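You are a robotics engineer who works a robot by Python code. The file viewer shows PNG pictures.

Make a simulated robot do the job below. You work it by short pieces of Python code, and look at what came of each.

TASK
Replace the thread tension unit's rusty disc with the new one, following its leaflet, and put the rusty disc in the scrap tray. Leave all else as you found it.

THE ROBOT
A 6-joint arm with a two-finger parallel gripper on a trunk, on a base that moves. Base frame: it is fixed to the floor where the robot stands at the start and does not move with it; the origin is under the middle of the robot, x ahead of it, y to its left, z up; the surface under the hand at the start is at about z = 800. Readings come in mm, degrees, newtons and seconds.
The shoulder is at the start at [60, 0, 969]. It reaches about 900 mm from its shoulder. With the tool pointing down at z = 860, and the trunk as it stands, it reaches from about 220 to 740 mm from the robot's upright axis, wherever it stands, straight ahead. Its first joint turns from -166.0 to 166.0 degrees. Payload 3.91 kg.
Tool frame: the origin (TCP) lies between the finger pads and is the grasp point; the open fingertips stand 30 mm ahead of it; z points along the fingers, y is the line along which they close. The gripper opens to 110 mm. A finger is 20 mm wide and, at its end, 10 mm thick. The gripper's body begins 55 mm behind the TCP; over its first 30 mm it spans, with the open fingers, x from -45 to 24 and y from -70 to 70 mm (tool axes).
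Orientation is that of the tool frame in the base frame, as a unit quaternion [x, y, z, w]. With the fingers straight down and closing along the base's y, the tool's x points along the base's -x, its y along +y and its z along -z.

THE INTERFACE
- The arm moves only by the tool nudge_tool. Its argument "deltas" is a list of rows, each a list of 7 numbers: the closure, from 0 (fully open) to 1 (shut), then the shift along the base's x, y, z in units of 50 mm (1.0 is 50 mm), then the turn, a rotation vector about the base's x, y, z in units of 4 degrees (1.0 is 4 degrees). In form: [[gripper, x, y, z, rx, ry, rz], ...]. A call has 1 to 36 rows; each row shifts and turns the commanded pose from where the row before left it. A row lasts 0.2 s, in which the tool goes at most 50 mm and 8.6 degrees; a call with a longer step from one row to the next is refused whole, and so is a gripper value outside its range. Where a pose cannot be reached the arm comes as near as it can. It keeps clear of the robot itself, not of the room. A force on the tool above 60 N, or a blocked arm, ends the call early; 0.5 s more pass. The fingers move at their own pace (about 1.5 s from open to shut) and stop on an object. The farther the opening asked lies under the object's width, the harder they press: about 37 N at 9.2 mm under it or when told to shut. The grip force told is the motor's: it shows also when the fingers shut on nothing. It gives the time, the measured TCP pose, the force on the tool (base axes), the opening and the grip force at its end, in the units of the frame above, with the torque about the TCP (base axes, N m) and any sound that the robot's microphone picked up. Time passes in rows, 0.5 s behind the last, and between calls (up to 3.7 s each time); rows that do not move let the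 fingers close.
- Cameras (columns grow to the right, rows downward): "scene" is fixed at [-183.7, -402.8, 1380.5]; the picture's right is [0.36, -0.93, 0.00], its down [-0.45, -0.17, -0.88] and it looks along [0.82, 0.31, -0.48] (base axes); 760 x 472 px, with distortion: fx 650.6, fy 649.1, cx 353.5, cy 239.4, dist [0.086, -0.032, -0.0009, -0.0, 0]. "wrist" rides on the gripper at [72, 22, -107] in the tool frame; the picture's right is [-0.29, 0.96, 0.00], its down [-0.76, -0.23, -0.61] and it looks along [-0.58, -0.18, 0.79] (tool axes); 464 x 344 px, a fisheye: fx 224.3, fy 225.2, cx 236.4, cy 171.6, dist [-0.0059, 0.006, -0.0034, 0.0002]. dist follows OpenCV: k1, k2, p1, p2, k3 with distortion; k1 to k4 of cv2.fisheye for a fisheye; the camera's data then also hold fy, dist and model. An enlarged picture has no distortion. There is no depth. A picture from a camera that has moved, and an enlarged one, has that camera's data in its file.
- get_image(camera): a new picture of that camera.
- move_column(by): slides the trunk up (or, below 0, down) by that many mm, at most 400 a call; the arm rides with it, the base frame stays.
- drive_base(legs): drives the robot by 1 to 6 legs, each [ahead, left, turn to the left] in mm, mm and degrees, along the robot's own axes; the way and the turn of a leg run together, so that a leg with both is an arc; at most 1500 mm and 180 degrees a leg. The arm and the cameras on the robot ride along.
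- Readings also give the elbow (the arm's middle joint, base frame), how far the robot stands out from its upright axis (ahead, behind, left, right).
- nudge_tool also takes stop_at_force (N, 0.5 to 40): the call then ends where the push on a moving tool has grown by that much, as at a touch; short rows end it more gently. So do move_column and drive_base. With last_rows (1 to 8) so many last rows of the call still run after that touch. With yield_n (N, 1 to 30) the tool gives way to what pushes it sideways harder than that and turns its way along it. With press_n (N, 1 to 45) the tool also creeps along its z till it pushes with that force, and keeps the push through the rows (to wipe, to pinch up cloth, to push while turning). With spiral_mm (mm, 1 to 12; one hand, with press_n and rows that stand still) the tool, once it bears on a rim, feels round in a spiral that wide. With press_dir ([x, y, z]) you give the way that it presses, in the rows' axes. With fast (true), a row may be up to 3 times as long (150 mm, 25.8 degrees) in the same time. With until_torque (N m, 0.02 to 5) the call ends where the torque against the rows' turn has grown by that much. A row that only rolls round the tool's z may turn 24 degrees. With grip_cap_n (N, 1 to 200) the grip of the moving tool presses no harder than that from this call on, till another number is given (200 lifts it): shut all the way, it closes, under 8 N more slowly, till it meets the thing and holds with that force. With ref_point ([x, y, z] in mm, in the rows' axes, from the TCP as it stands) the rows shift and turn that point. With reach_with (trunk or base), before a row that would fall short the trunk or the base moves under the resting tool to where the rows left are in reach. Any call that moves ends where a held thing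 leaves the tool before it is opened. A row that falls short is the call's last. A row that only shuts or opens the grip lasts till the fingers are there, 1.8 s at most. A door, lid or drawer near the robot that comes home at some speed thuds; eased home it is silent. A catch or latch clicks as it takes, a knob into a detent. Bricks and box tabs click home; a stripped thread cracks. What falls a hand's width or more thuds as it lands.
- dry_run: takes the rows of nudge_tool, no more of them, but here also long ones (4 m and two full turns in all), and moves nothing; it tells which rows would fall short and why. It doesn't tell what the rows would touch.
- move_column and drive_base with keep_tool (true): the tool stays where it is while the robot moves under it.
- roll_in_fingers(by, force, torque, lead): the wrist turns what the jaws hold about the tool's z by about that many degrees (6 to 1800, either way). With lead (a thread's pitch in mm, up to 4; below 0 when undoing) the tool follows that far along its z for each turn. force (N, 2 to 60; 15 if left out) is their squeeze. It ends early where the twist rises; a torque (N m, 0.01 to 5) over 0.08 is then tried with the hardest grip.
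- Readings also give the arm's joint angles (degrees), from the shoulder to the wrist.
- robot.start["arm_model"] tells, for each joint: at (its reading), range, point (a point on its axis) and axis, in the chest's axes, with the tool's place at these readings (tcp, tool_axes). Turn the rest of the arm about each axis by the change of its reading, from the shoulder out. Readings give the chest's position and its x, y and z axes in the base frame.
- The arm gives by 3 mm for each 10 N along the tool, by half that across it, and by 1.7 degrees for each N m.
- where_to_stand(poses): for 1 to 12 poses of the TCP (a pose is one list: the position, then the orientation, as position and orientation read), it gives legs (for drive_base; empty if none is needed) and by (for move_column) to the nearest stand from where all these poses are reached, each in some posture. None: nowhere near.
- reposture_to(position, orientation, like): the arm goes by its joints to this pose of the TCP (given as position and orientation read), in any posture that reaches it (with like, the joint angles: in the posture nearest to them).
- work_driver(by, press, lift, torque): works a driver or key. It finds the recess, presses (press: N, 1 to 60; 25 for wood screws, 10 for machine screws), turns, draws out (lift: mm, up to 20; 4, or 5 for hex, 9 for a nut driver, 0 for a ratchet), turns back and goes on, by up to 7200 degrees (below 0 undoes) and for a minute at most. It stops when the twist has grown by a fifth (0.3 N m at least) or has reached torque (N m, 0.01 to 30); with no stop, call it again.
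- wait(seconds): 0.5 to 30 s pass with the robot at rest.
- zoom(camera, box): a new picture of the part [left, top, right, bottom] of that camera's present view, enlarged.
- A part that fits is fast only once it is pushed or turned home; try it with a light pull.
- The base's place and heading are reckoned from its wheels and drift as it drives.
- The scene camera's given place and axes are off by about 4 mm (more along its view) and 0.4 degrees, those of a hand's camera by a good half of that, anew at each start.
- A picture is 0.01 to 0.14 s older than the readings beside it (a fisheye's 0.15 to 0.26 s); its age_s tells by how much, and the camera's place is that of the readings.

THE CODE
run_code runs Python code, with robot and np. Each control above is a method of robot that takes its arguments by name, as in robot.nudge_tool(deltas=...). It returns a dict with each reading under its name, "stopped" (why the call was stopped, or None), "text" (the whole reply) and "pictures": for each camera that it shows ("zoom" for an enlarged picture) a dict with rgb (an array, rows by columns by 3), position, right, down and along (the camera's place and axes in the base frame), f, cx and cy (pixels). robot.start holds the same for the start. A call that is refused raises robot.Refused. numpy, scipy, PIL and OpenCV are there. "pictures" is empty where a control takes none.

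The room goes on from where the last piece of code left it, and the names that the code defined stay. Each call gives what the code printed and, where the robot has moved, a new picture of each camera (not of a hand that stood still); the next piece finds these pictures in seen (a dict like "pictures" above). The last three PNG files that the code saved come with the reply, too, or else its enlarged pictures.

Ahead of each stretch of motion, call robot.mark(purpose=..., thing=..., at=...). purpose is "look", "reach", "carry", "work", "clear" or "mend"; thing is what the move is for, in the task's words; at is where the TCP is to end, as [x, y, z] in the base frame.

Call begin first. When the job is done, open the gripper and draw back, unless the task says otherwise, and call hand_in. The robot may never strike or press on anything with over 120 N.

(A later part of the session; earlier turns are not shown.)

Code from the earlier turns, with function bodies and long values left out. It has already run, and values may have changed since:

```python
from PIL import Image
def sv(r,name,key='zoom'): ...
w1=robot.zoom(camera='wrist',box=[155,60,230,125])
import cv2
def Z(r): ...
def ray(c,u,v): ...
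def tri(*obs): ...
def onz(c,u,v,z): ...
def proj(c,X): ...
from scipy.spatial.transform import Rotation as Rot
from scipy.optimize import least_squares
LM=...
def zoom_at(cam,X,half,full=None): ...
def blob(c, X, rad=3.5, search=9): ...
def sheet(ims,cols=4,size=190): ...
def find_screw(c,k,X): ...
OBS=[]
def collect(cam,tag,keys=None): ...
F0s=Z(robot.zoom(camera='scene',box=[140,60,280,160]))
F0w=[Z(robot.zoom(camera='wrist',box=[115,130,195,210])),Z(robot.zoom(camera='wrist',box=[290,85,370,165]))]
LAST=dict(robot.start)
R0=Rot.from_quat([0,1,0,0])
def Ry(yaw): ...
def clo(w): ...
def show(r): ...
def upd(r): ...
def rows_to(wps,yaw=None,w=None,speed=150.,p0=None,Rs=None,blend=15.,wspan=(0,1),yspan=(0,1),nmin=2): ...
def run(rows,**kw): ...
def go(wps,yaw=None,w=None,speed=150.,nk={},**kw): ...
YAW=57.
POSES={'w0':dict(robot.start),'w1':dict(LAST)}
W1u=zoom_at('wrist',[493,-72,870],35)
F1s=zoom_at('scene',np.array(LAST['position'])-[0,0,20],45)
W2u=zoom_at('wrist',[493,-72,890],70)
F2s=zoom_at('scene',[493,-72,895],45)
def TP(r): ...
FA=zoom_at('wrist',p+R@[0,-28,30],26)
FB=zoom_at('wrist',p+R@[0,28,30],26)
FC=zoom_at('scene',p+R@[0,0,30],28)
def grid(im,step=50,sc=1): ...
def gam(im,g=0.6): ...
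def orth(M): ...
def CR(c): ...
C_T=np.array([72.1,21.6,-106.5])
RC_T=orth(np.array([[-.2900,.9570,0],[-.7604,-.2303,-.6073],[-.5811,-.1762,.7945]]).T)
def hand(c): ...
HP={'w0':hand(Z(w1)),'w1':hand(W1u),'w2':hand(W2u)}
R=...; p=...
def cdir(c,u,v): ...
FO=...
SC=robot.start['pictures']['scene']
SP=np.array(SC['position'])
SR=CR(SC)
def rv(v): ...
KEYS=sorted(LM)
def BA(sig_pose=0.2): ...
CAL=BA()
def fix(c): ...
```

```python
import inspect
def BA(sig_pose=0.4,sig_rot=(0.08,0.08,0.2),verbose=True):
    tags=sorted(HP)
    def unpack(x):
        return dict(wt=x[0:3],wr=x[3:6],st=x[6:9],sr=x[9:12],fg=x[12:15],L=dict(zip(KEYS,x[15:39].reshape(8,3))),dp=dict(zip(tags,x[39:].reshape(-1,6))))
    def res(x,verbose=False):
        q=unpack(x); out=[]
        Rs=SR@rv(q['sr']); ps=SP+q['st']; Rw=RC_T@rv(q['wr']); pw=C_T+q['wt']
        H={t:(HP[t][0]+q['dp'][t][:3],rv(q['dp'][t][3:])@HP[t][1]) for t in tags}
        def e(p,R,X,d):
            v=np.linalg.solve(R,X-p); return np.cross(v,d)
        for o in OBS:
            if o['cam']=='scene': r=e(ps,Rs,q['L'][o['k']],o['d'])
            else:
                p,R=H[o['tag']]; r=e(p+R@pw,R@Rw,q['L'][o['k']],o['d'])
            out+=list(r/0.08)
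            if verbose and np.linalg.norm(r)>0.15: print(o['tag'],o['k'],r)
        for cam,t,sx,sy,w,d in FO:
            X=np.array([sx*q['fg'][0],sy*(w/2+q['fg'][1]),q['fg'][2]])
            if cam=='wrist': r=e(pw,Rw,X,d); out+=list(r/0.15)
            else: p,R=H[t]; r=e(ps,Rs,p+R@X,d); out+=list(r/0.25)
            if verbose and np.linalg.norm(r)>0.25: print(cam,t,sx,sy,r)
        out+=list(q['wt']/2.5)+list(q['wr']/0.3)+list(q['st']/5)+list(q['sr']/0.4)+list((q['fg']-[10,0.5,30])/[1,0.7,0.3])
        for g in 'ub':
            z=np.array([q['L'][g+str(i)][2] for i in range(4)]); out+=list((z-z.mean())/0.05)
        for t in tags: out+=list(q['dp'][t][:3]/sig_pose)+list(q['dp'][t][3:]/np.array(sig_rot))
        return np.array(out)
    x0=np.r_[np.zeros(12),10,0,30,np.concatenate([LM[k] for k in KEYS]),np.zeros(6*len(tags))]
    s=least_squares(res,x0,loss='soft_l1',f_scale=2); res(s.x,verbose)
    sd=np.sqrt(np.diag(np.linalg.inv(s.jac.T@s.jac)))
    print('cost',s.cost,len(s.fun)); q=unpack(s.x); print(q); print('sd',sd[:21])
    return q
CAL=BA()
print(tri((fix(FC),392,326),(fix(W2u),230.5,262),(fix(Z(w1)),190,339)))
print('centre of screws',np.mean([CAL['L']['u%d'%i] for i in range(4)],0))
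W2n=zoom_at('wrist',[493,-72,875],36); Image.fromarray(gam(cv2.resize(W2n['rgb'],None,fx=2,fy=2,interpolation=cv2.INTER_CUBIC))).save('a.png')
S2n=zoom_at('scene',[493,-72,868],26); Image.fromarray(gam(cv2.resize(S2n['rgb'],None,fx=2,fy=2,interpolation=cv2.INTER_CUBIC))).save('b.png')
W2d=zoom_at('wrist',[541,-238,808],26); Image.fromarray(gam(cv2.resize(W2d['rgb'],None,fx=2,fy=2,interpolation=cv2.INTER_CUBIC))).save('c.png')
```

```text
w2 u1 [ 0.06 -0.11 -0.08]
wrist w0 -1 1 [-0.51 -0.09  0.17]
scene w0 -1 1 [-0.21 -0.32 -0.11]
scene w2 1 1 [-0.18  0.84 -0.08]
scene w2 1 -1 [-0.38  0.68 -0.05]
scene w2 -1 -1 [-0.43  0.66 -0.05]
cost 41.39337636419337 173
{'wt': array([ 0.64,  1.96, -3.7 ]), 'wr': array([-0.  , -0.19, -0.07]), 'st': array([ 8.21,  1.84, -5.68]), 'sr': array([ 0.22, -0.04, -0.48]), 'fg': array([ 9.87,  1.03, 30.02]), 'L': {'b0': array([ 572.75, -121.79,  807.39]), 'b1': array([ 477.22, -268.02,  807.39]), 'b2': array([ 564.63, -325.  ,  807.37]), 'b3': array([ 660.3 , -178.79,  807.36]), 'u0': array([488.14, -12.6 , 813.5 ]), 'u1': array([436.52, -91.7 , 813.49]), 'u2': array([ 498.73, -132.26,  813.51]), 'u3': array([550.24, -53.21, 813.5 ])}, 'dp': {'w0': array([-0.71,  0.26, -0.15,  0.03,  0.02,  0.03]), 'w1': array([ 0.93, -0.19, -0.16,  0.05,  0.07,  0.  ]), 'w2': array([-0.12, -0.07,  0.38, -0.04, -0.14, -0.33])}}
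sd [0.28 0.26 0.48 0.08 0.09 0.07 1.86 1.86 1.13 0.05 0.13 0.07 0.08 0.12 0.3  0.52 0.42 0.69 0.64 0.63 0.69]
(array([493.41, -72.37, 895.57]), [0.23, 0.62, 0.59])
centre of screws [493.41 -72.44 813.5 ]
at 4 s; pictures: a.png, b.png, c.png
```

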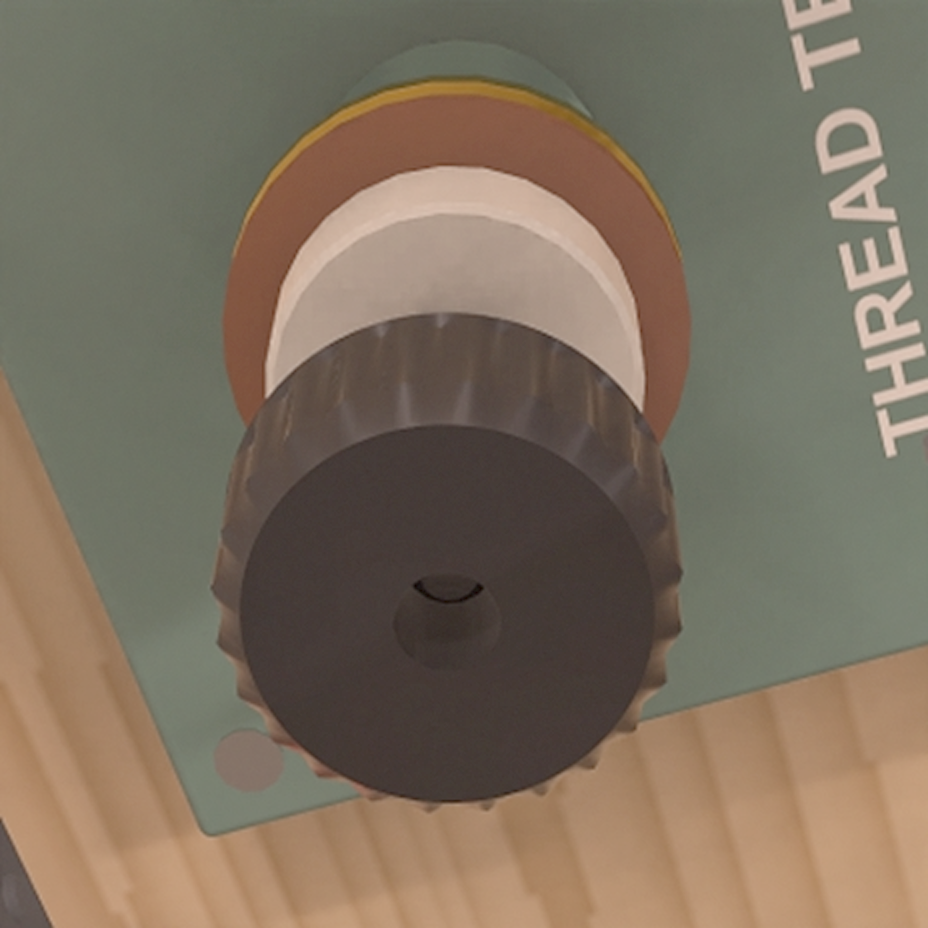

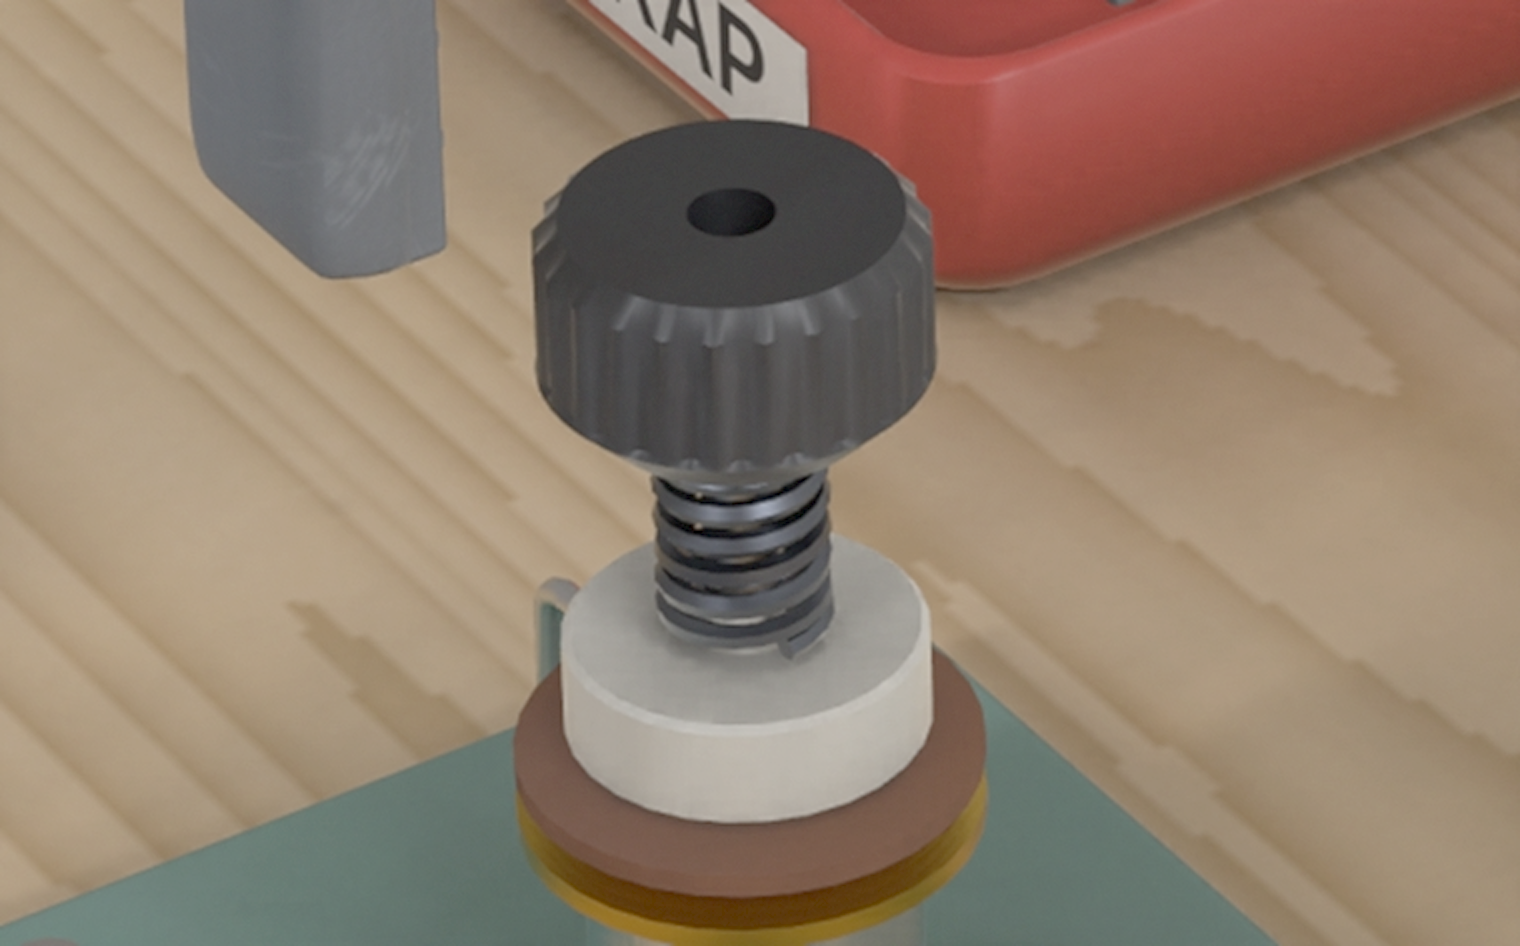

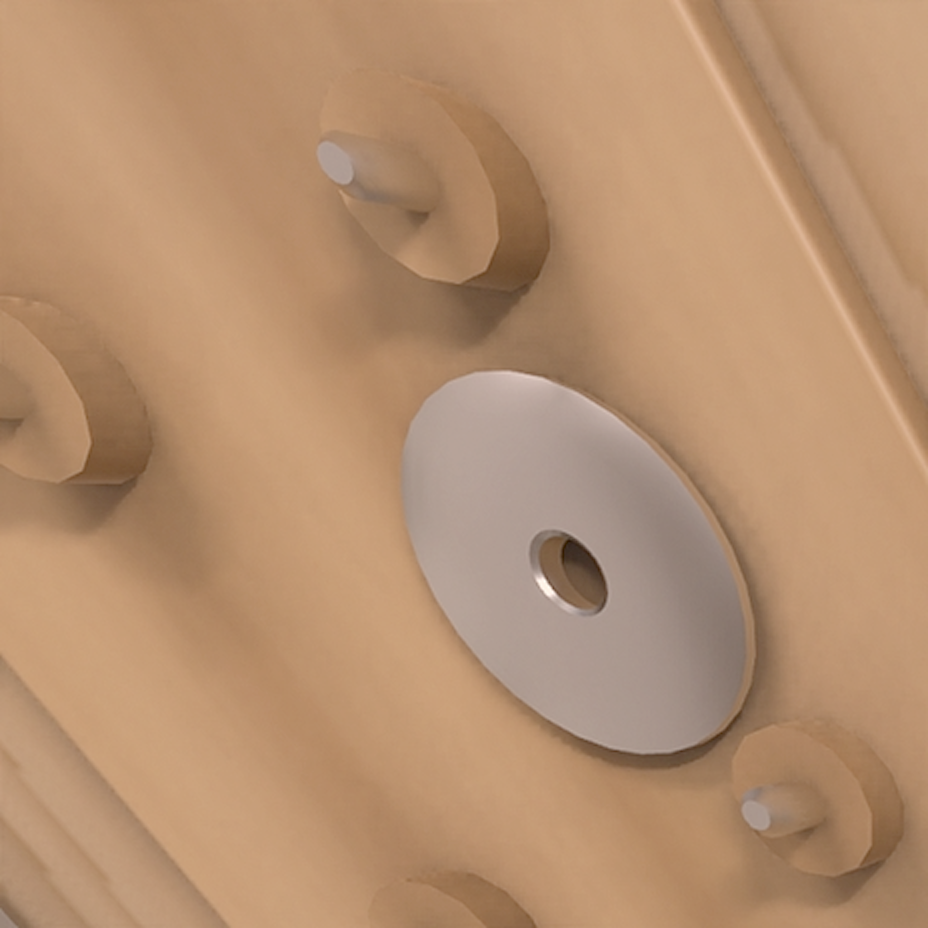

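```python
AX=np.mean([CAL['L']['u%d'%i] for i in range(4)],0)[:2]
def circ(c,pts,xy=None,z0=860,r=None,sc=1.,z=None):
    # horizontal circle through picture points; fixes axis depth (xy), or radius r, or z
    pts=(np.array(pts,float)+0.5)/sc-0.5
    def res(p):
        Q=np.array([onz(c,u,v,p[2]) for u,v in pts]); out=list(np.hypot(*(Q[:,:2]-p[:2]).T)-p[3])
        if xy is not None:
            d=xy-c['position'][:2]; d/=np.linalg.norm(d); out.append(10*(p[:2]-xy)@d)
        if r is not None: out.append(30*(p[3]-r))
        if z is not None: out.append(30*(p[2]-z))
        return out
    if z is not None: z0=z
    Q=np.array([onz(c,u,v,z0) for u,v in pts]); m=Q.mean(0)
    if xy is not None: m[:2]=xy
    s=least_squares(res,[*m,np.hypot(*(Q-Q.mean(0))[:,:2].T).max()]); return s.x,round(float(np.abs(s.fun).max()),2)
c=fix(S2n)
for k,P_,z0 in [('nut top',[(558,212),(905,210),(730,119),(735,307)],895),('nut hole',[(687,212),(776,211),(731,188),(731,236)],895),
  ('nut cyl top',[(532,240),(933,236),(712,346),(765,344)],893),('nut cyl bot',[(537,365),(937,355),(738,463)],882),
  ('wash top',[(566,628),(925,622),(750,724),(640,706)],862),('wash bot',[(564,722),(934,712),(750,822)],854),
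  ('rust top',[(514,745),(987,738),(752,879)],852),('rust bot',[(515,765),(987,757),(752,898)],850),
  ('brass top',[(517,797),(987,790),(752,927)],848),('brass bot',[(519,815),(987,808),(752,947)],846),
  ('spring bot',[(657,605),(834,598),(745,651)],863)]:
    print(k,*circ(c,P_,AX,z0,sc=2))
print(fix(W2n)['hand'][0])
print('wrist nut top',circ(fix(W2n),[(241,605),(654,610),(447,424),(450,802)],z=895.6,sc=2))
print('wrist rust',circ(fix(W2n),[(223,325),(691,325),(457,96)],z=851.5,sc=2))
print('wrist wash',circ(fix(W2n),[(266,385),(645,390),(457,203)],z=861.5,sc=2))
print('post top edge',[onz(fix(W2n),449/2,598/2,z) for z in (886,888,890,892)])
```

```text
nut top [493.43 -72.48 895.49  12.93] 0.0
nut hole [493.43 -72.48 895.49   3.31] 0.01
nut cyl top [493.44 -72.51 893.39  14.95] 0.03
nut cyl bot [493.46 -72.54 883.1   15.02] 0.0
wash top [493.44 -72.51 858.66  13.64] 0.11
wash bot [493.43 -72.48 849.96  14.12] 0.0
rust top [493.45 -72.52 847.55  18.07] 0.0
rust bot [493.44 -72.51 845.79  18.05] 0.0
brass top [493.45 -72.52 843.07  18.01] 0.0
brass bot [493.45 -72.54 841.17  17.94] 0.0
spring bot [493.44 -72.5  860.44   6.72] 0.0
[492.43 -71.45 938.34]
wrist nut top (array([493.06, -72.66, 895.6 ,  12.95]), 0.01)
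wrist rust (array([491.67, -73.62, 851.5 ,  17.63]), 0.0)
wrist wash (array([492.02, -73.34, 861.5 ,  13.74]), 0.0)
post top edge [array([495.42, -70.7 , 886.  ]), array([494.66, -71.3 , 888.  ]), array([493.89, -71.9 , 890.  ]), array([493.13, -72.5 , 892.  ])]
at 4 s; pictures: none, as the robot has not moved
```

```python
NUT0=895.49
def cur():
    c=robot.get_image(camera='wrist')['pictures']['wrist']; p,R=hand(c); return (p+np.array(LAST['position']))/2
def step(d,w=None,speed=80.,yaw=None,nk={},**kw):
    d=np.atleast_2d(np.array(d,float))
    return go(list(d),yaw,w,speed,nk,p0=np.zeros(3),**kw)
def big(c,name,g=0.6,sc=2): Image.fromarray(gam(cv2.resize(c['rgb'],None,fx=sc,fy=sc,interpolation=cv2.INTER_CUBIC),g)).save(name)
def look(z=None,hw=40,hs=28):
    p,R=TP(LAST); X=p+R@[0,0,30]
    if z is not None: X[2]=z
    a=zoom_at('wrist',X,hw); b=zoom_at('scene',X,hs); big(a,'a.png'); big(b,'b.png',sc=1.5); return fix(a),fix(b)
L2=Z(robot.zoom(camera='scene',box=[520,172,562,208])); big(L2,'c.png',1,1)
r=step([0.7,-1.1,-29.5],w=42)
cw,cs=look(888)
print(cw['hand'][0])
```

```text
t 5.1 pos [493.6, -72.5, 908.5] ypr [56.97  0.2  -0.11] F [0.7, -0.2, -0.4] T [-0.02, -0.02, 0.01] w 42.2 gf 0.1 stop None {"joints allow a turn about the tool's z of": [230.0, -100.0]}
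[494.74 -70.63 909.89]
at 5 s; pictures: scene, wrist, c.png, a.png, b.png
```

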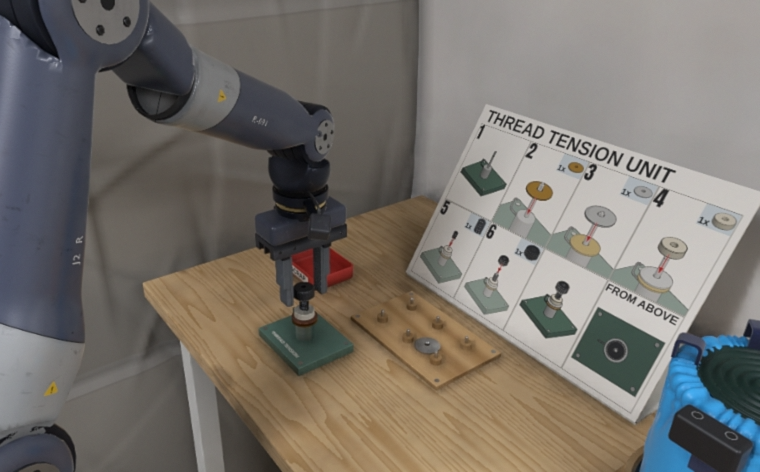

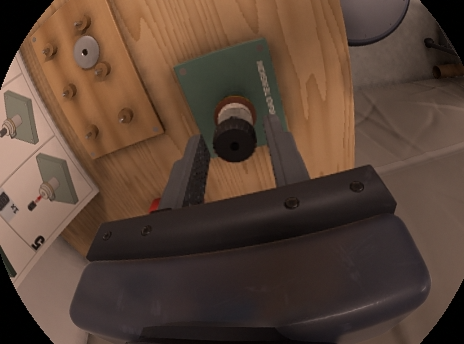

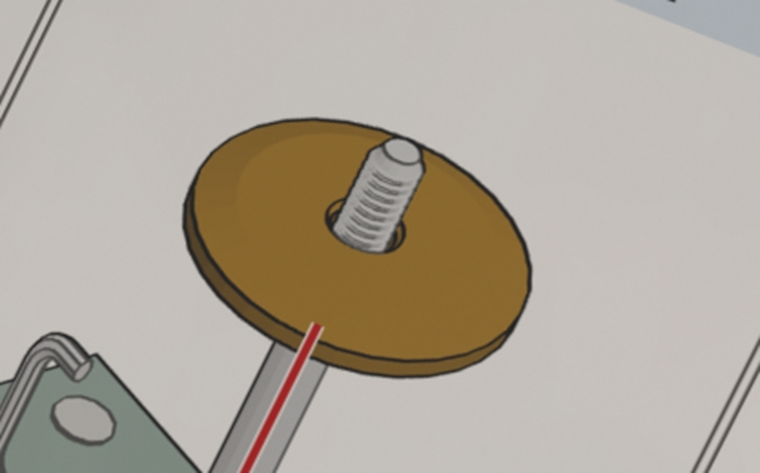

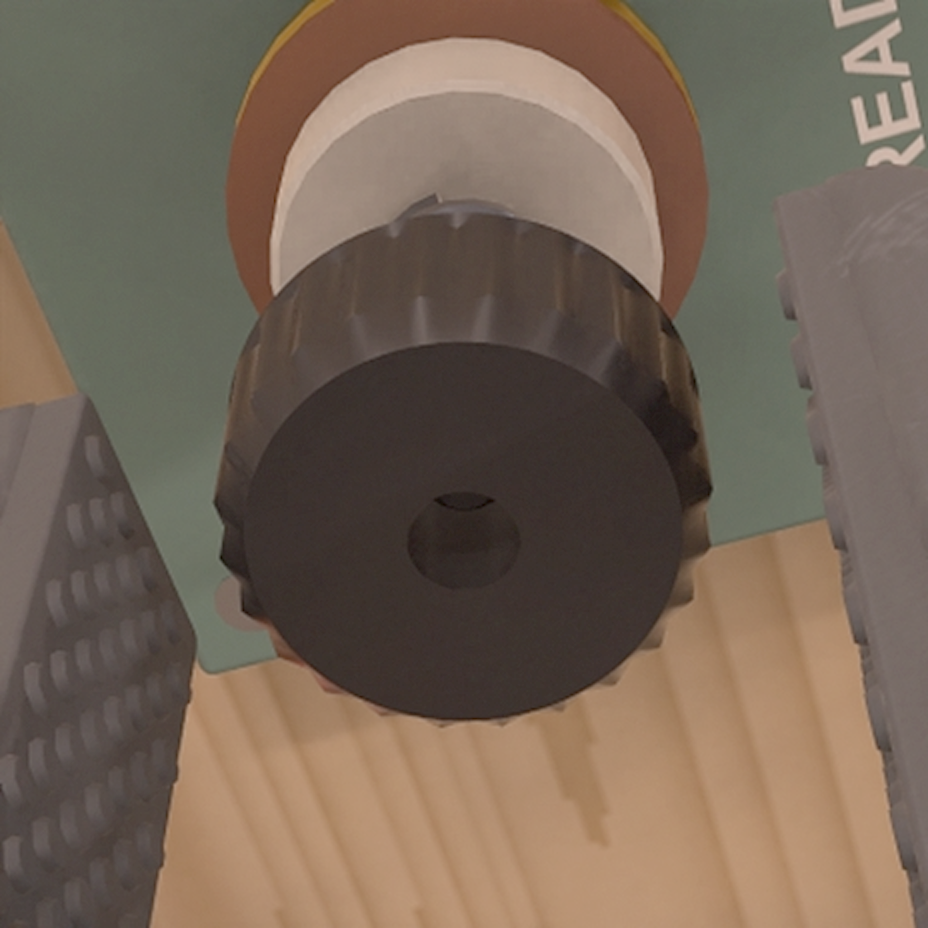

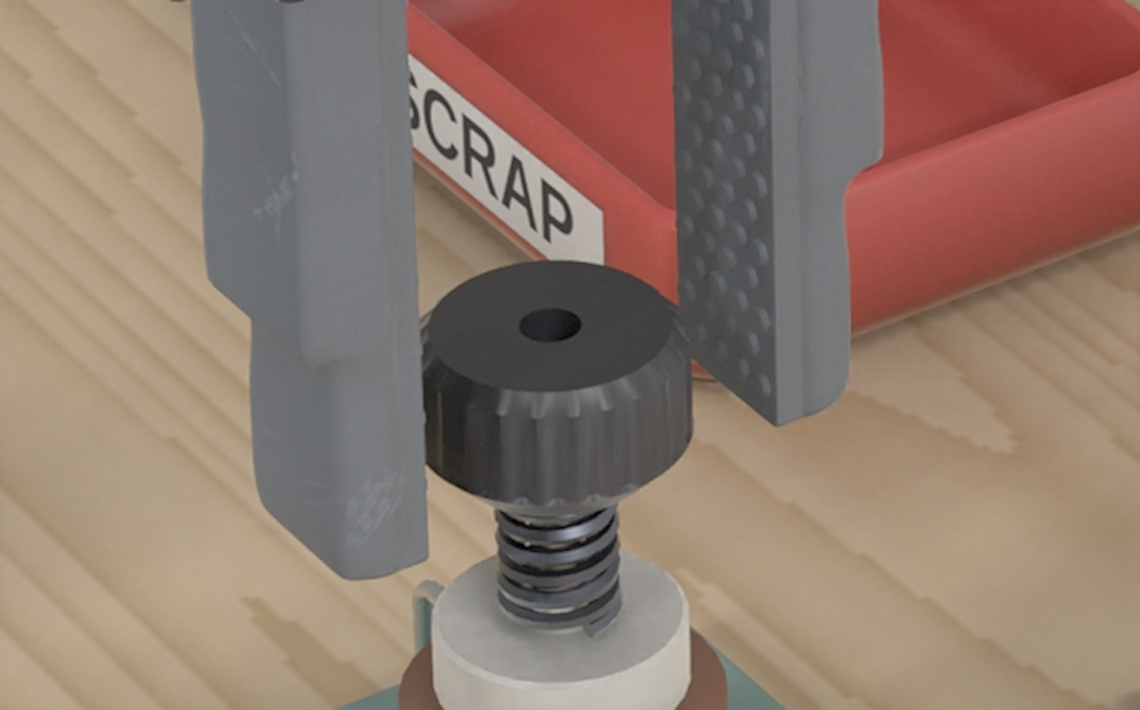

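```python
def intool(c,X):
    p,R=c['hand']; return R.T@(np.array(X[:3])-p)
x,e=circ(cw,[(246,530),(683,533),(464,342),(465,719)],r=12.94,z0=896,sc=2); print(x,e,intool(cw,x))
def scene_tcp(c,corners,w,R,sc=1.5,xy=None):
    fg=CAL['fg']; p0=np.array(LAST['position'],float)
    if xy is not None: p0[:2]=xy
    d=p0[:2]-c['position'][:2]; d/=np.linalg.norm(d)
    def res(p):
        o=[]
        for (sx,sy),uv in corners.items():
            o+=list(proj(c,p+R@[sx*fg[0],sy*(w/2+fg[1]),fg[2]])[0]-((np.array(uv)+.5)/sc-.5))
        return o+[20*(p-p0)[:2]@d]
    s=least_squares(res,p0); return s.x,np.abs(s.fun).max()
print(scene_tcp(cs,{(1,1):(429,558),(1,-1):(777,428)},42.1,cw['hand'][1],xy=AX))
HP['w3']=cw['hand']; collect('wrist','w3')
FO+=[('scene','w3',1,1,42.1,cdir(cs,429/1.5-.17,558/1.5-.17)),('scene','w3',1,-1,42.1,cdir(cs,777/1.5-.17,428/1.5-.17)),
     ('wrist','w3',1,-1,42.1,cdir(cw,85/2-.25,390/2-.25)),('wrist','w3',-1,-1,42.1,cdir(cw,199/2-.25,637/2-.25)),('wrist','w3',1,1,42.1,cdir(cw,774/2-.25,200/2-.25))]
CAL=BA()
for t in HP: print(t,HP[t][0]+CAL['dp'][t][:3])
print(np.mean([CAL['L']['u%d'%i] for i in range(4)],0))
```

```text
[494.7  -70.63 892.84  12.94] 0.02 [-0.   -0.04 17.05]
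(array([493.57, -72.77, 909.39]), np.float64(0.6557524775161596))
wrist b0 [ 574.31 -119.75  803.  ] 0.96 3.46 0.03 True
wrist b2 [ 567.76 -323.05  799.96] 0.93 3.66 0.1 True
wrist b3 [ 661.61 -176.38  802.01] 0.96 3.42 0.04 True
wrist u0 [478.35 -10.63 810.62] 0.39 3.48 0.26 False
wrist u1 [439.52 -90.05 809.45] 0.97 3.47 0.04 True
wrist u2 [ 501.15 -130.17  809.08] 0.97 3.44 0.03 True
wrist u3 [551.36 -52.13 810.24] 0.49 3.59 0.39 False
w3 u1 [-0.04 -0.14 -0.08]
wrist w0 1 -1 [-0.25 -0.15 -0.11]
wrist w0 -1 1 [-0.53 -0.06  0.18]
scene w0 -1 1 [-0.21 -0.35 -0.11]
scene w1 -1 -1 [ 0.24 -0.22  0.01]
scene w2 1 1 [-0.1   0.82 -0.07]
scene w2 1 -1 [-0.29  0.61 -0.05]
scene w2 -1 -1 [-0.35  0.6  -0.05]
scene w3 1 1 [-1.33  0.68 -0.19]
scene w3 1 -1 [-1.73  0.48 -0.13]
wrist w3 -1 -1 [0.34 0.13 0.05]
cost 89.66170978706737 209
{'wt': array([ 0.76,  1.99, -3.94]), 'wr': array([-0.02, -0.19, -0.09]), 'st': array([ 8.53,  1.69, -5.61]), 'sr': array([ 0.21, -0.06, -0.48]), 'fg': array([ 9.89,  1.07, 30.03]), 'L': {'b0': array([ 573.27, -121.4 ,  806.96]), 'b1': array([ 477.77, -267.77,  806.97]), 'b2': array([ 565.28, -324.7 ,  806.93]), 'b3': array([ 660.95, -178.4 ,  806.93]), 'u0': array([488.53, -12.18, 813.16]), 'u1': array([436.95, -91.4 , 813.15]), 'u2': array([ 499.18, -131.91,  813.17]), 'u3': array([550.72, -52.78, 813.16])}, 'dp': {'w0': array([-0.4 ,  0.47, -0.3 ,  0.09,  0.03,  0.05]), 'w1': array([ 1.36,  0.05, -0.44,  0.1 ,  0.1 ,  0.03]), 'w2': array([ 0.32,  0.21,  0.04,  0.01, -0.11, -0.3 ]), 'w3': array([-1.2 , -1.23,  1.19, -0.16, -0.14,  0.04])}}
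sd [0.26 0.24 0.45 0.07 0.08 0.07 1.73 1.7  1.12 0.05 0.12 0.07 0.07 0.1  0.3  0.5  0.39 0.63 0.61 0.57 0.63]
w0 [ 469.67   29.46 1126.1 ]
w1 [ 486.56  -42.61 1024.37]
w2 [492.75 -71.24 938.37]
w3 [493.55 -71.86 911.08]
[493.85 -72.07 813.16]
at 5 s; pictures: 093_zoom.png, 094_zoom.png, 095_zoom.png
```

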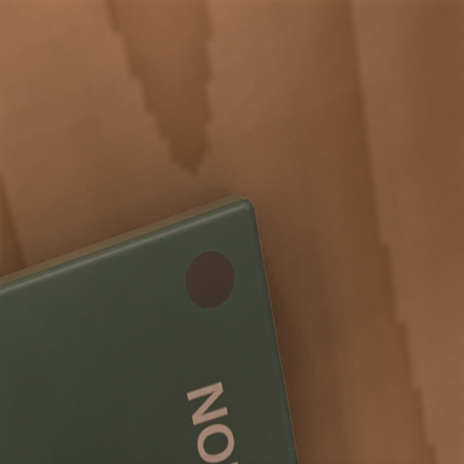

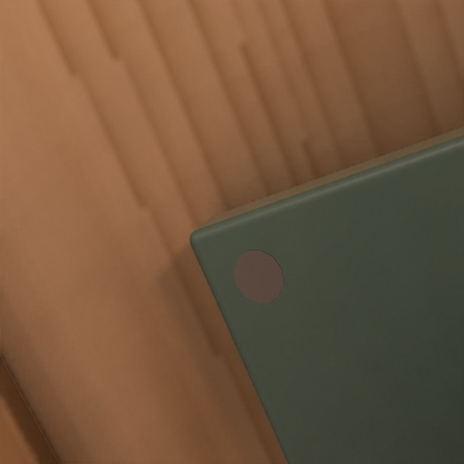

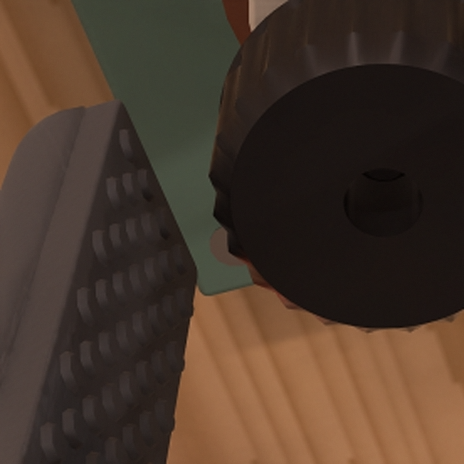

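```python
g=robot.get_image(camera='wrist'); print(g['taken'],g['text'],g['pictures']['wrist']['age_s'])
upd(robot.wait(seconds=0.5))
cw,cs=look(888); print(cw['hand'][0],cw['age_s'])
OBS[:]=[o for o in OBS if o['tag']!='w3']
HP['w3']=cw['hand']; collect('wrist','w3',['b0','b2','b3','u1','u2'])
```

```text
taken 0.253
t 5.6 pos [493.6, -72.4, 908.8] ypr [56.97  0.2  -0.11] F [0.2, 0.4, -0.8] T [0.0, 0.02, -0.01] w 42.2 gf 0.1 stop None {'mean force': [0.35, 0.03, 0.41]}
[494.82 -70.54 910.23] 0.231
wrist b0 [ 576.58 -119.75  803.  ] 0.95 3.52 0.03 True
wrist b2 [ 569.94 -326.8   799.96] 0.93 3.72 0.11 True
wrist b3 [ 665.56 -177.36  802.01] 0.95 3.48 0.05 True
wrist u1 [439.34 -89.56 809.45] 0.96 3.53 0.04 True
wrist u2 [ 502.1  -130.41  809.08] 0.95 3.51 0.04 True
at 6 s; pictures: scene, wrist, a.png, b.png
```

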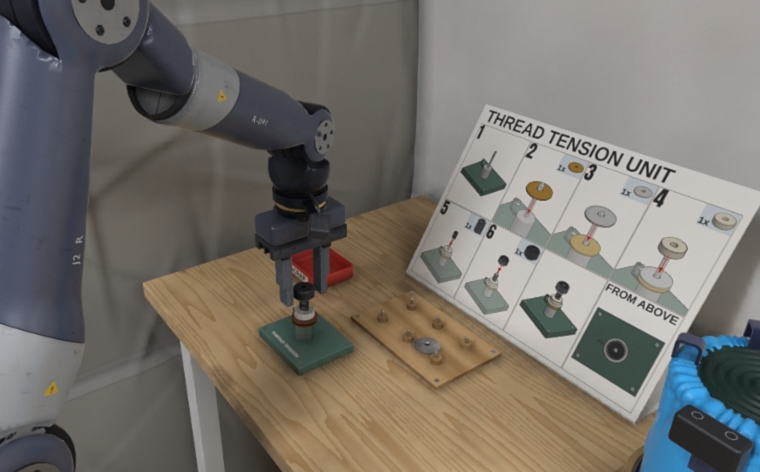

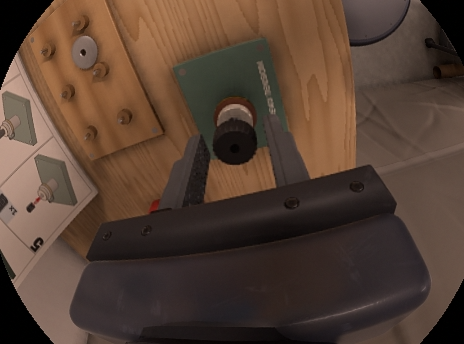

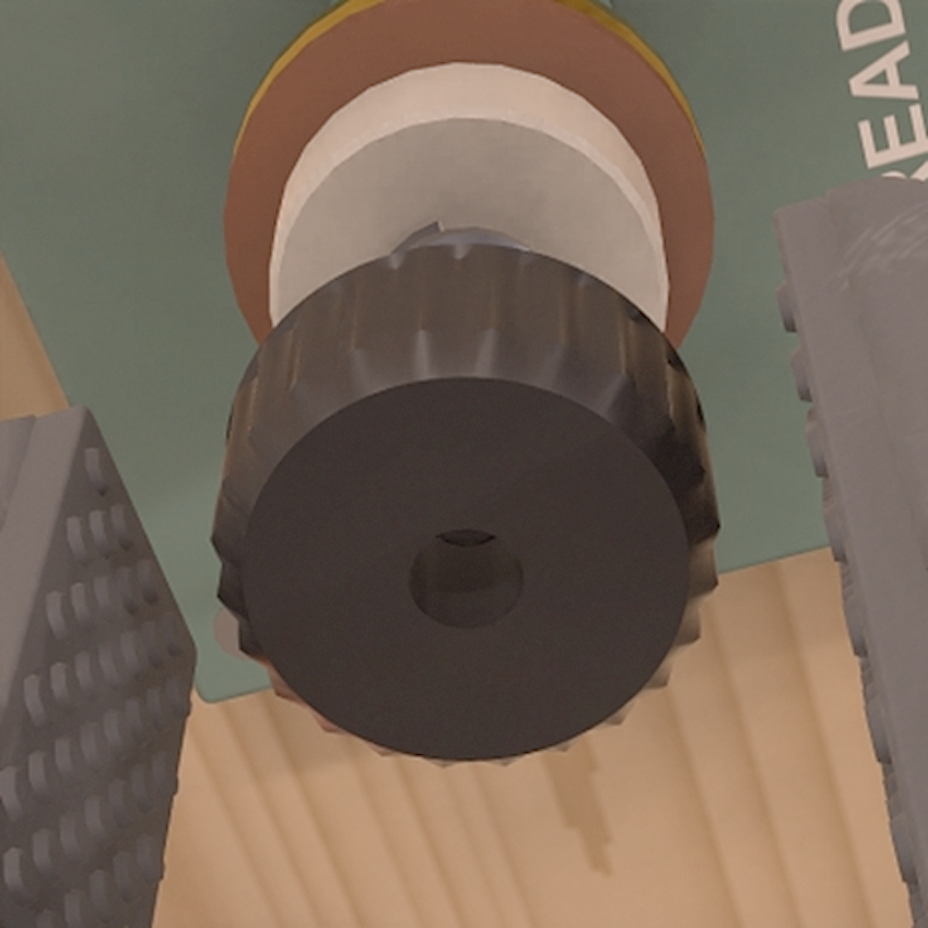

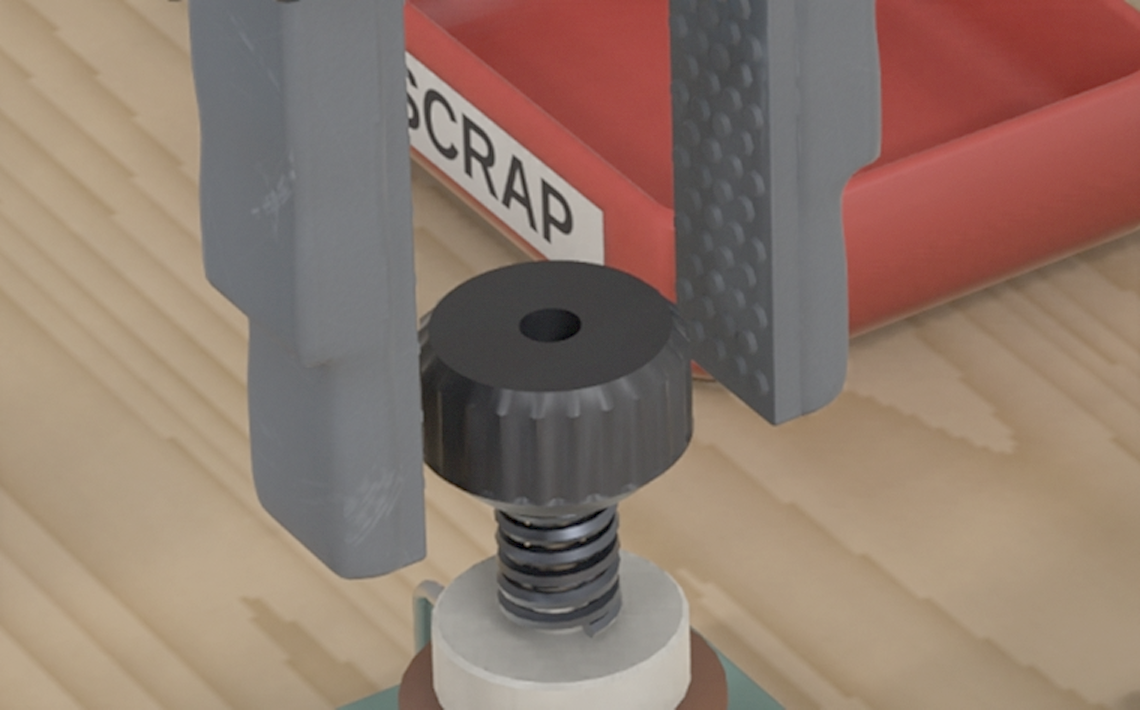

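```python
FO[:]=[f for f in FO if not(f[0]=='scene' and f[1]=='w3')]
FO+=[('scene','w3',1,1,42.1,cdir(cs,426.5/1.5-.17,556/1.5-.17)),('scene','w3',1,-1,42.1,cdir(cs,774.5/1.5-.17,426/1.5-.17))]
POSES['w3']=dict(LAST)
for t in list(HP): HP[t]=((HP[t][0]+np.array(POSES[t]['position']))/2,HP[t][1])
for o in OBS:
    if o['tag'] in('w1','w2'): o['tag']='l'+o['tag'][1]
HP['l1']=HP['w1'];HP['l2']=HP['w2']
def BA(verbose=True):
    tags=sorted(HP)
    def unpack(x):
        return dict(wt=x[0:3],wr=x[3:6],st=x[6:9],sr=x[9:12],fg=x[12:15],L=dict(zip(KEYS,x[15:39].reshape(8,3))),dp=dict(zip(tags,x[39:].reshape(-1,6))))
    def res(x,verbose=False):
        q=unpack(x); out=[]
        Rs=SR@rv(q['sr']); ps=SP+q['st']; Rw=RC_T@rv(q['wr']); pw=C_T+q['wt']
        H={t:(HP[t][0]+q['dp'][t][:3],rv(q['dp'][t][3:])@HP[t][1]) for t in tags}
        def e(p,R,X,d):
            v=np.linalg.solve(R,X-p); return np.cross(v,d)
        for o in OBS:
            if o['cam']=='scene': r=e(ps,Rs,q['L'][o['k']],o['d'])
            else:
                p,R=H[o['tag']]; r=e(p+R@pw,R@Rw,q['L'][o['k']],o['d'])
            out+=list(r/0.08)
            if verbose and np.linalg.norm(r)>0.15: print(o['tag'],o['k'],r)
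        for cam,t,sx,sy,w,d in FO:
            X=np.array([sx*q['fg'][0],sy*(w/2+q['fg'][1]),q['fg'][2]])
            if cam=='wrist': r=e(pw,Rw,X,d); out+=list(r/0.15)
            else: p,R=H[t]; r=e(ps,Rs,p+R@X,d); out+=list(r/0.2)
            if verbose and np.linalg.norm(r)>0.25: print(cam,t,sx,sy,r)
        out+=list(q['wt']/2.5)+list(q['wr']/0.3)+list(q['st']/5)+list(q['sr']/0.4)+list((q['fg']-[10,0.5,30])/[1,0.7,0.3])
        for g in 'ub':
            z=np.array([q['L'][g+str(i)][2] for i in range(4)]); out+=list((z-z.mean())/0.05)
        for t in tags:
            lo=t[0]=='l'
            out+=list(q['dp'][t][:3]/(2.5 if lo else 0.5))+list(q['dp'][t][3:]/np.array([.1,.1,.6] if lo else [.08,.08,.08]))
        return np.array(out)
    x0=np.r_[np.zeros(12),10,0,30,np.concatenate([LM[k] for k in KEYS]),np.zeros(6*len(tags))]
    s=least_squares(res,x0,loss='soft_l1',f_scale=2); res(s.x,verbose)
    sd=np.sqrt(np.diag(np.linalg.inv(s.jac.T@s.jac)))
    print('cost',s.cost,len(s.fun)); q=unpack(s.x); print(q); print('sd',sd[:21])
    return q
CAL=BA()
for t in HP: print(t,HP[t][0]+CAL['dp'][t][:3])
AX=np.mean([CAL['L']['u%d'%i] for i in range(4)],0)[:2]; print(AX)
for k in KEYS: LM[k]=CAL['L'][k].copy()
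cw,cs=look(888)
x,e=circ(cw,[(244,568),(690,570),(467,377),(467,759)],r=12.94,z0=896,sc=2); print(x,e,intool(cw,x))
print(circ(fix(S2n),[(558,212),(905,210),(730,119),(735,307)],AX,895,sc=2))
Image.fromarray(np.zeros((8,8,3),np.uint8)).save('a.png');Image.fromarray(np.zeros((8,8,3),np.uint8)).save('b.png')
```

```text
wrist w0 -1 1 [-0.54 -0.14  0.17]
scene w0 -1 1 [-0.22 -0.23 -0.1 ]
wrist w3 -1 -1 [0.36 0.07 0.05]
cost 26.93353683585471 221
{'wt': array([ 0.48,  1.62, -3.34]), 'wr': array([ 0.02, -0.11, -0.07]), 'st': array([ 9.87,  3.02, -6.76]), 'sr': array([ 0.24, -0.05, -0.48]), 'fg': array([ 9.8 ,  0.91, 30.02]), 'L': {'b0': array([ 573.1 , -120.76,  807.65]), 'b1': array([ 477.75, -266.76,  807.64]), 'b2': array([ 564.98, -323.62,  807.63]), 'b3': array([ 660.47, -177.65,  807.63]), 'u0': array([488.58, -11.83, 813.78]), 'u1': array([437.04, -90.76, 813.77]), 'u2': array([ 499.19, -131.26,  813.78]), 'u3': array([550.59, -52.35, 813.78])}, 'dp': {'l1': array([ 1.64,  0.51, -0.67,  0.02,  0.06, -0.04]), 'l2': array([ 0.3 ,  0.29,  1.1 , -0.02, -0.09, -0.36]), 'w0': array([-0.34,  0.93, -0.19, -0.  , -0.02, -0.01]), 'w1': array([ 0.11, -0.19, -0.03, -0.  , -0.01,  0.01]), 'w2': array([ 0.33, -0.53,  0.15, -0.  ,  0.01, -0.01]), 'w3': array([-0.26, -0.09,  0.1 , -0.02,  0.06,  0.  ])}}
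sd [0.26 0.23 0.43 0.07 0.08 0.06 1.68 1.36 1.14 0.05 0.09 0.05 0.06 0.09 0.3  0.5  0.39 0.62 0.53 0.57 0.62]
w0 [ 469.54   29.87 1126.11]
w1 [ 485.06  -42.77 1025.43]
w2 [492.8  -71.5  938.57]
w3 [493.95 -71.56 909.62]
l1 [ 486.59  -42.07 1024.78]
l2 [492.76 -70.69 939.52]
[493.85 -71.55]
[494.63 -70.56 896.26  12.94] 0.02 [ 0.1   0.11 13.97]
(array([493.88, -71.6 , 895.58,  12.91]), 0.01)
at 6 s; pictures: a.png, b.png
```

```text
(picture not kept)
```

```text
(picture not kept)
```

```python
NUT0=895.58
SREF=[285,277,325,317]
S_nut0=Z(robot.zoom(camera='scene',box=SREF)); CW_nut0=cw
robot.mark(purpose='work',thing='nut of the thread tension unit',at=[493.9,-71.5,918])
r=upd(robot.roll_in_fingers(by=-360,force=15,lead=-1.5)); print(r['text'])
upd(robot.wait(seconds=0.5))
cw,cs=look(888)
S1=Z(robot.zoom(camera='scene',box=SREF)); Image.fromarray(gam(np.hstack([S_nut0['rgb'],S1['rgb']]))).save('c.png')
```

```text
t 22.8 pos [493.3, -71.6, 912.1] ypr [57.13  0.05 -0.16] F [0.5, -0.1, 0.6] T [0.01, -0.02, -0.03] w 44.9 gf 0.0 stop None {'mean force': [0.51, -1.15, -1.97], 'fingers rolled': -360.0, 'strokes': 3}
time: 22.8
position: [493.3, -71.6, 912.1]
orientation: [-0.478, 0.878, -0.001, -0.001]
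wrist_force: [0.5, -0.1, 0.6]
mean force: [0.51, -1.15, -1.97]
wrist_torque: [0.01, -0.02, -0.03]
gripper_width: 44.9
grip_force: 0.0
joint angles: [9.3, 29.8, 0.0, 87.8, -0.3, 62.4, -66.3]
elbow: [213.1, -26.5, 1301.4]
trunk travel left (down, up): [-409.0, 181.0]
robot x, y, heading: [-0.5, 1.1, 0.2]
stands out: [554.0, 296.0, 296.0, 296.0]
chest position: [0.5, 1.3, 968.7]
chest axes: [[1.0, 0.0, -0.0007], [0.0, 1.0, -0.0003], [0.0007, 0.0003, 1.0]]
fingers rolled: -360.0
strokes: 3
t 23.3 pos [493.2, -71.6, 911.7] ypr [57.13  0.09 -0.31] F [0.9, -0.1, -0.8] T [0.0, 0.02, 0.04] w 44.9 gf 0.1 stop None {'mean force': [-0.18, -0.41, 0.09]}
at 23 s; pictures: scene, wrist, a.png, b.png, c.png
```

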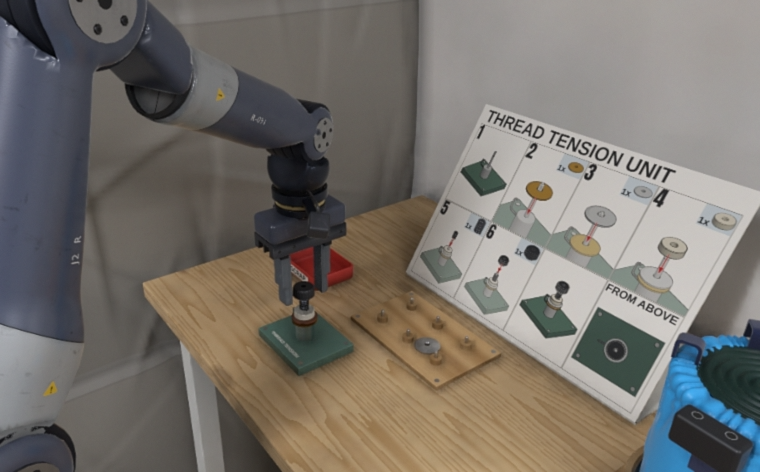

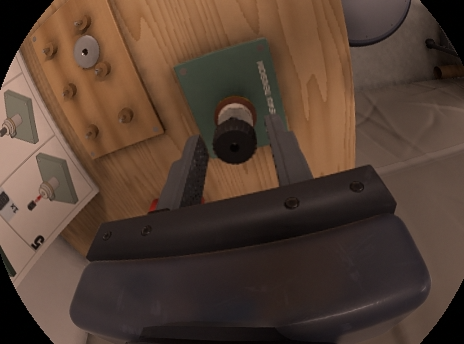

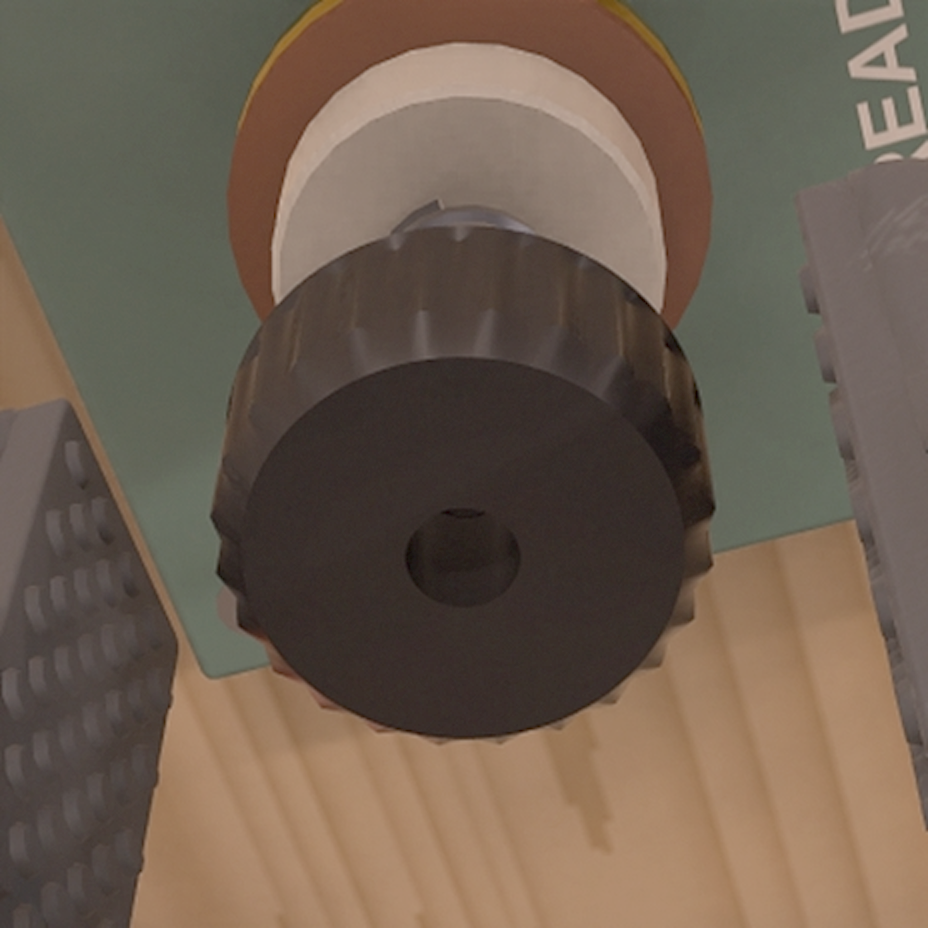

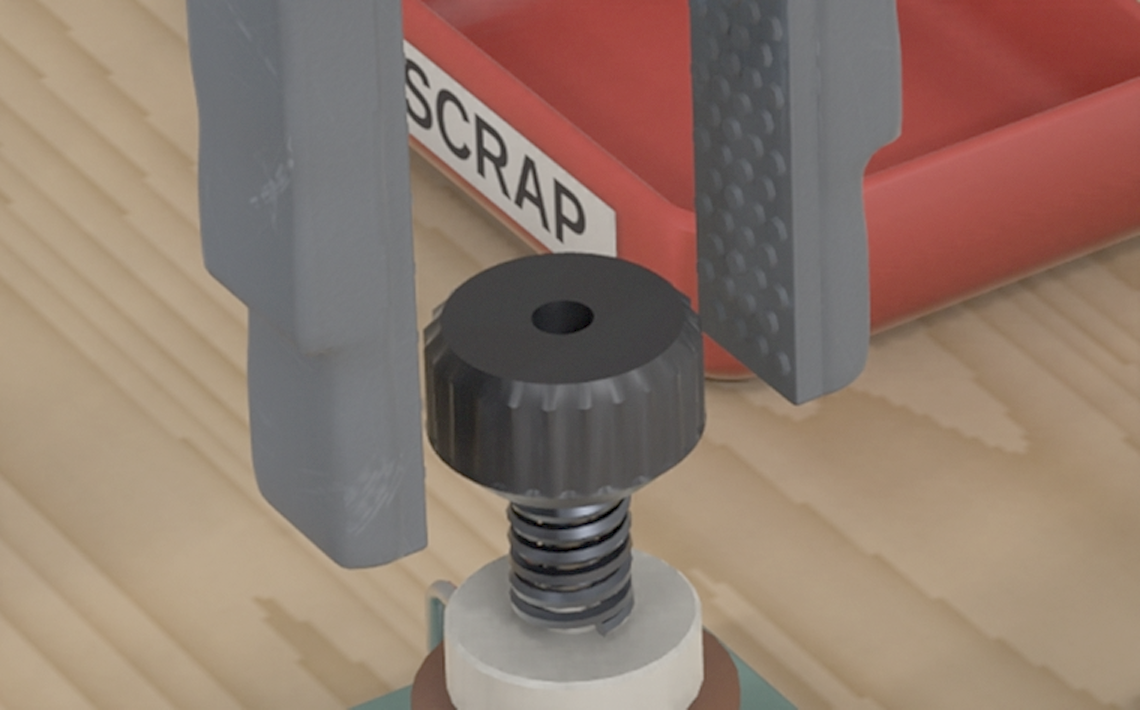

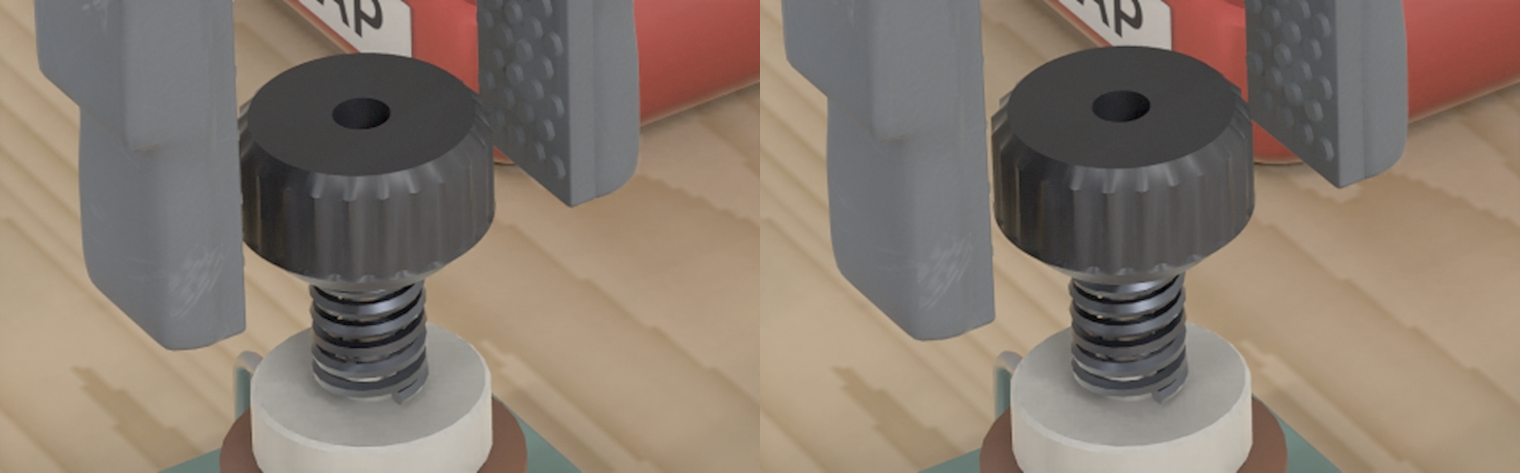

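```python
def nutz():
    S=Z(robot.zoom(camera='scene',box=SREF))
    T=S_nut0['rgb'][85:145,310:412].astype(np.float32).mean(2); I=S['rgb'].astype(np.float32).mean(2)
    m=cv2.matchTemplate(I,T,cv2.TM_CCOEFF_NORMED); j,i=np.unravel_index(m.argmax(),m.shape)
    dj=0.5*(m[j-1,i]-m[j+1,i])/(m[j-1,i]-2*m[j,i]+m[j+1,i]) if 0<j<m.shape[0]-1 else 0
    c=fix(S); k=(proj(c,[*AX,NUT0+1])-proj(c,[*AX,NUT0]))[0]
    print('nut rise',(j+dj-85)/k[1],'side px',i-310,'score',m.max()); return S
r=upd(robot.roll_in_fingers(by=-1800,force=15,lead=-1.0)); print(r['text'])
upd(robot.wait(seconds=0.5))
cw,cs=look(892)
S1=nutz(); Image.fromarray(gam(np.hstack([S_nut0['rgb'],S1['rgb']]))).save('c.png')
```

```text
t 69.8 pos [494.2, -71.5, 920.4] ypr [137.8   -0.77  -0.54] F [-0.8, -0.1, 0.4] T [0.02, 0.02, -0.02] w 29.2 gf 12.0 stop it has come off its thread and is still held {'fingers rolled': -1160.0, 'strokes': 7}
time: 69.8
position: [494.2, -71.5, 920.4]
orientation: [0.933, -0.36, 0.008, 0.002]
wrist_force: [-0.8, -0.1, 0.4]
wrist_torque: [0.02, 0.02, -0.02]
gripper_width: 29.2
grip_force: 12.0
joint angles: [9.2, 28.7, 0.0, 87.9, -0.4, 62.6, -146.9]
elbow: [205.7, -23.5, 1305.4]
trunk travel left (down, up): [-409.0, 181.0]
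robot x, y, heading: [-0.5, 1.1, 0.2]
stands out: [551.0, 296.0, 296.0, 296.0]
chest position: [0.5, 1.3, 968.6]
chest axes: [[1.0, 0.0, -0.0007], [0.0, 1.0, -0.0003], [0.0007, 0.0003, 1.0]]
fingers rolled: -1160.0
strokes: 7
stopped: it has come off its thread and is still held
t 70.3 pos [493.9, -71.7, 919.9] ypr [137.8   -0.77  -0.54] F [0.4, -0.4, -0.9] T [-0.01, 0.04, -0.04] w 28.4 gf 34.9 stop None {'mean force': [0.39, -0.01, -0.12]}
nut rise 6.475695962370634 side px 99 score 0.5158543
at 70 s; pictures: scene, wrist, a.png, b.png, c.png
```

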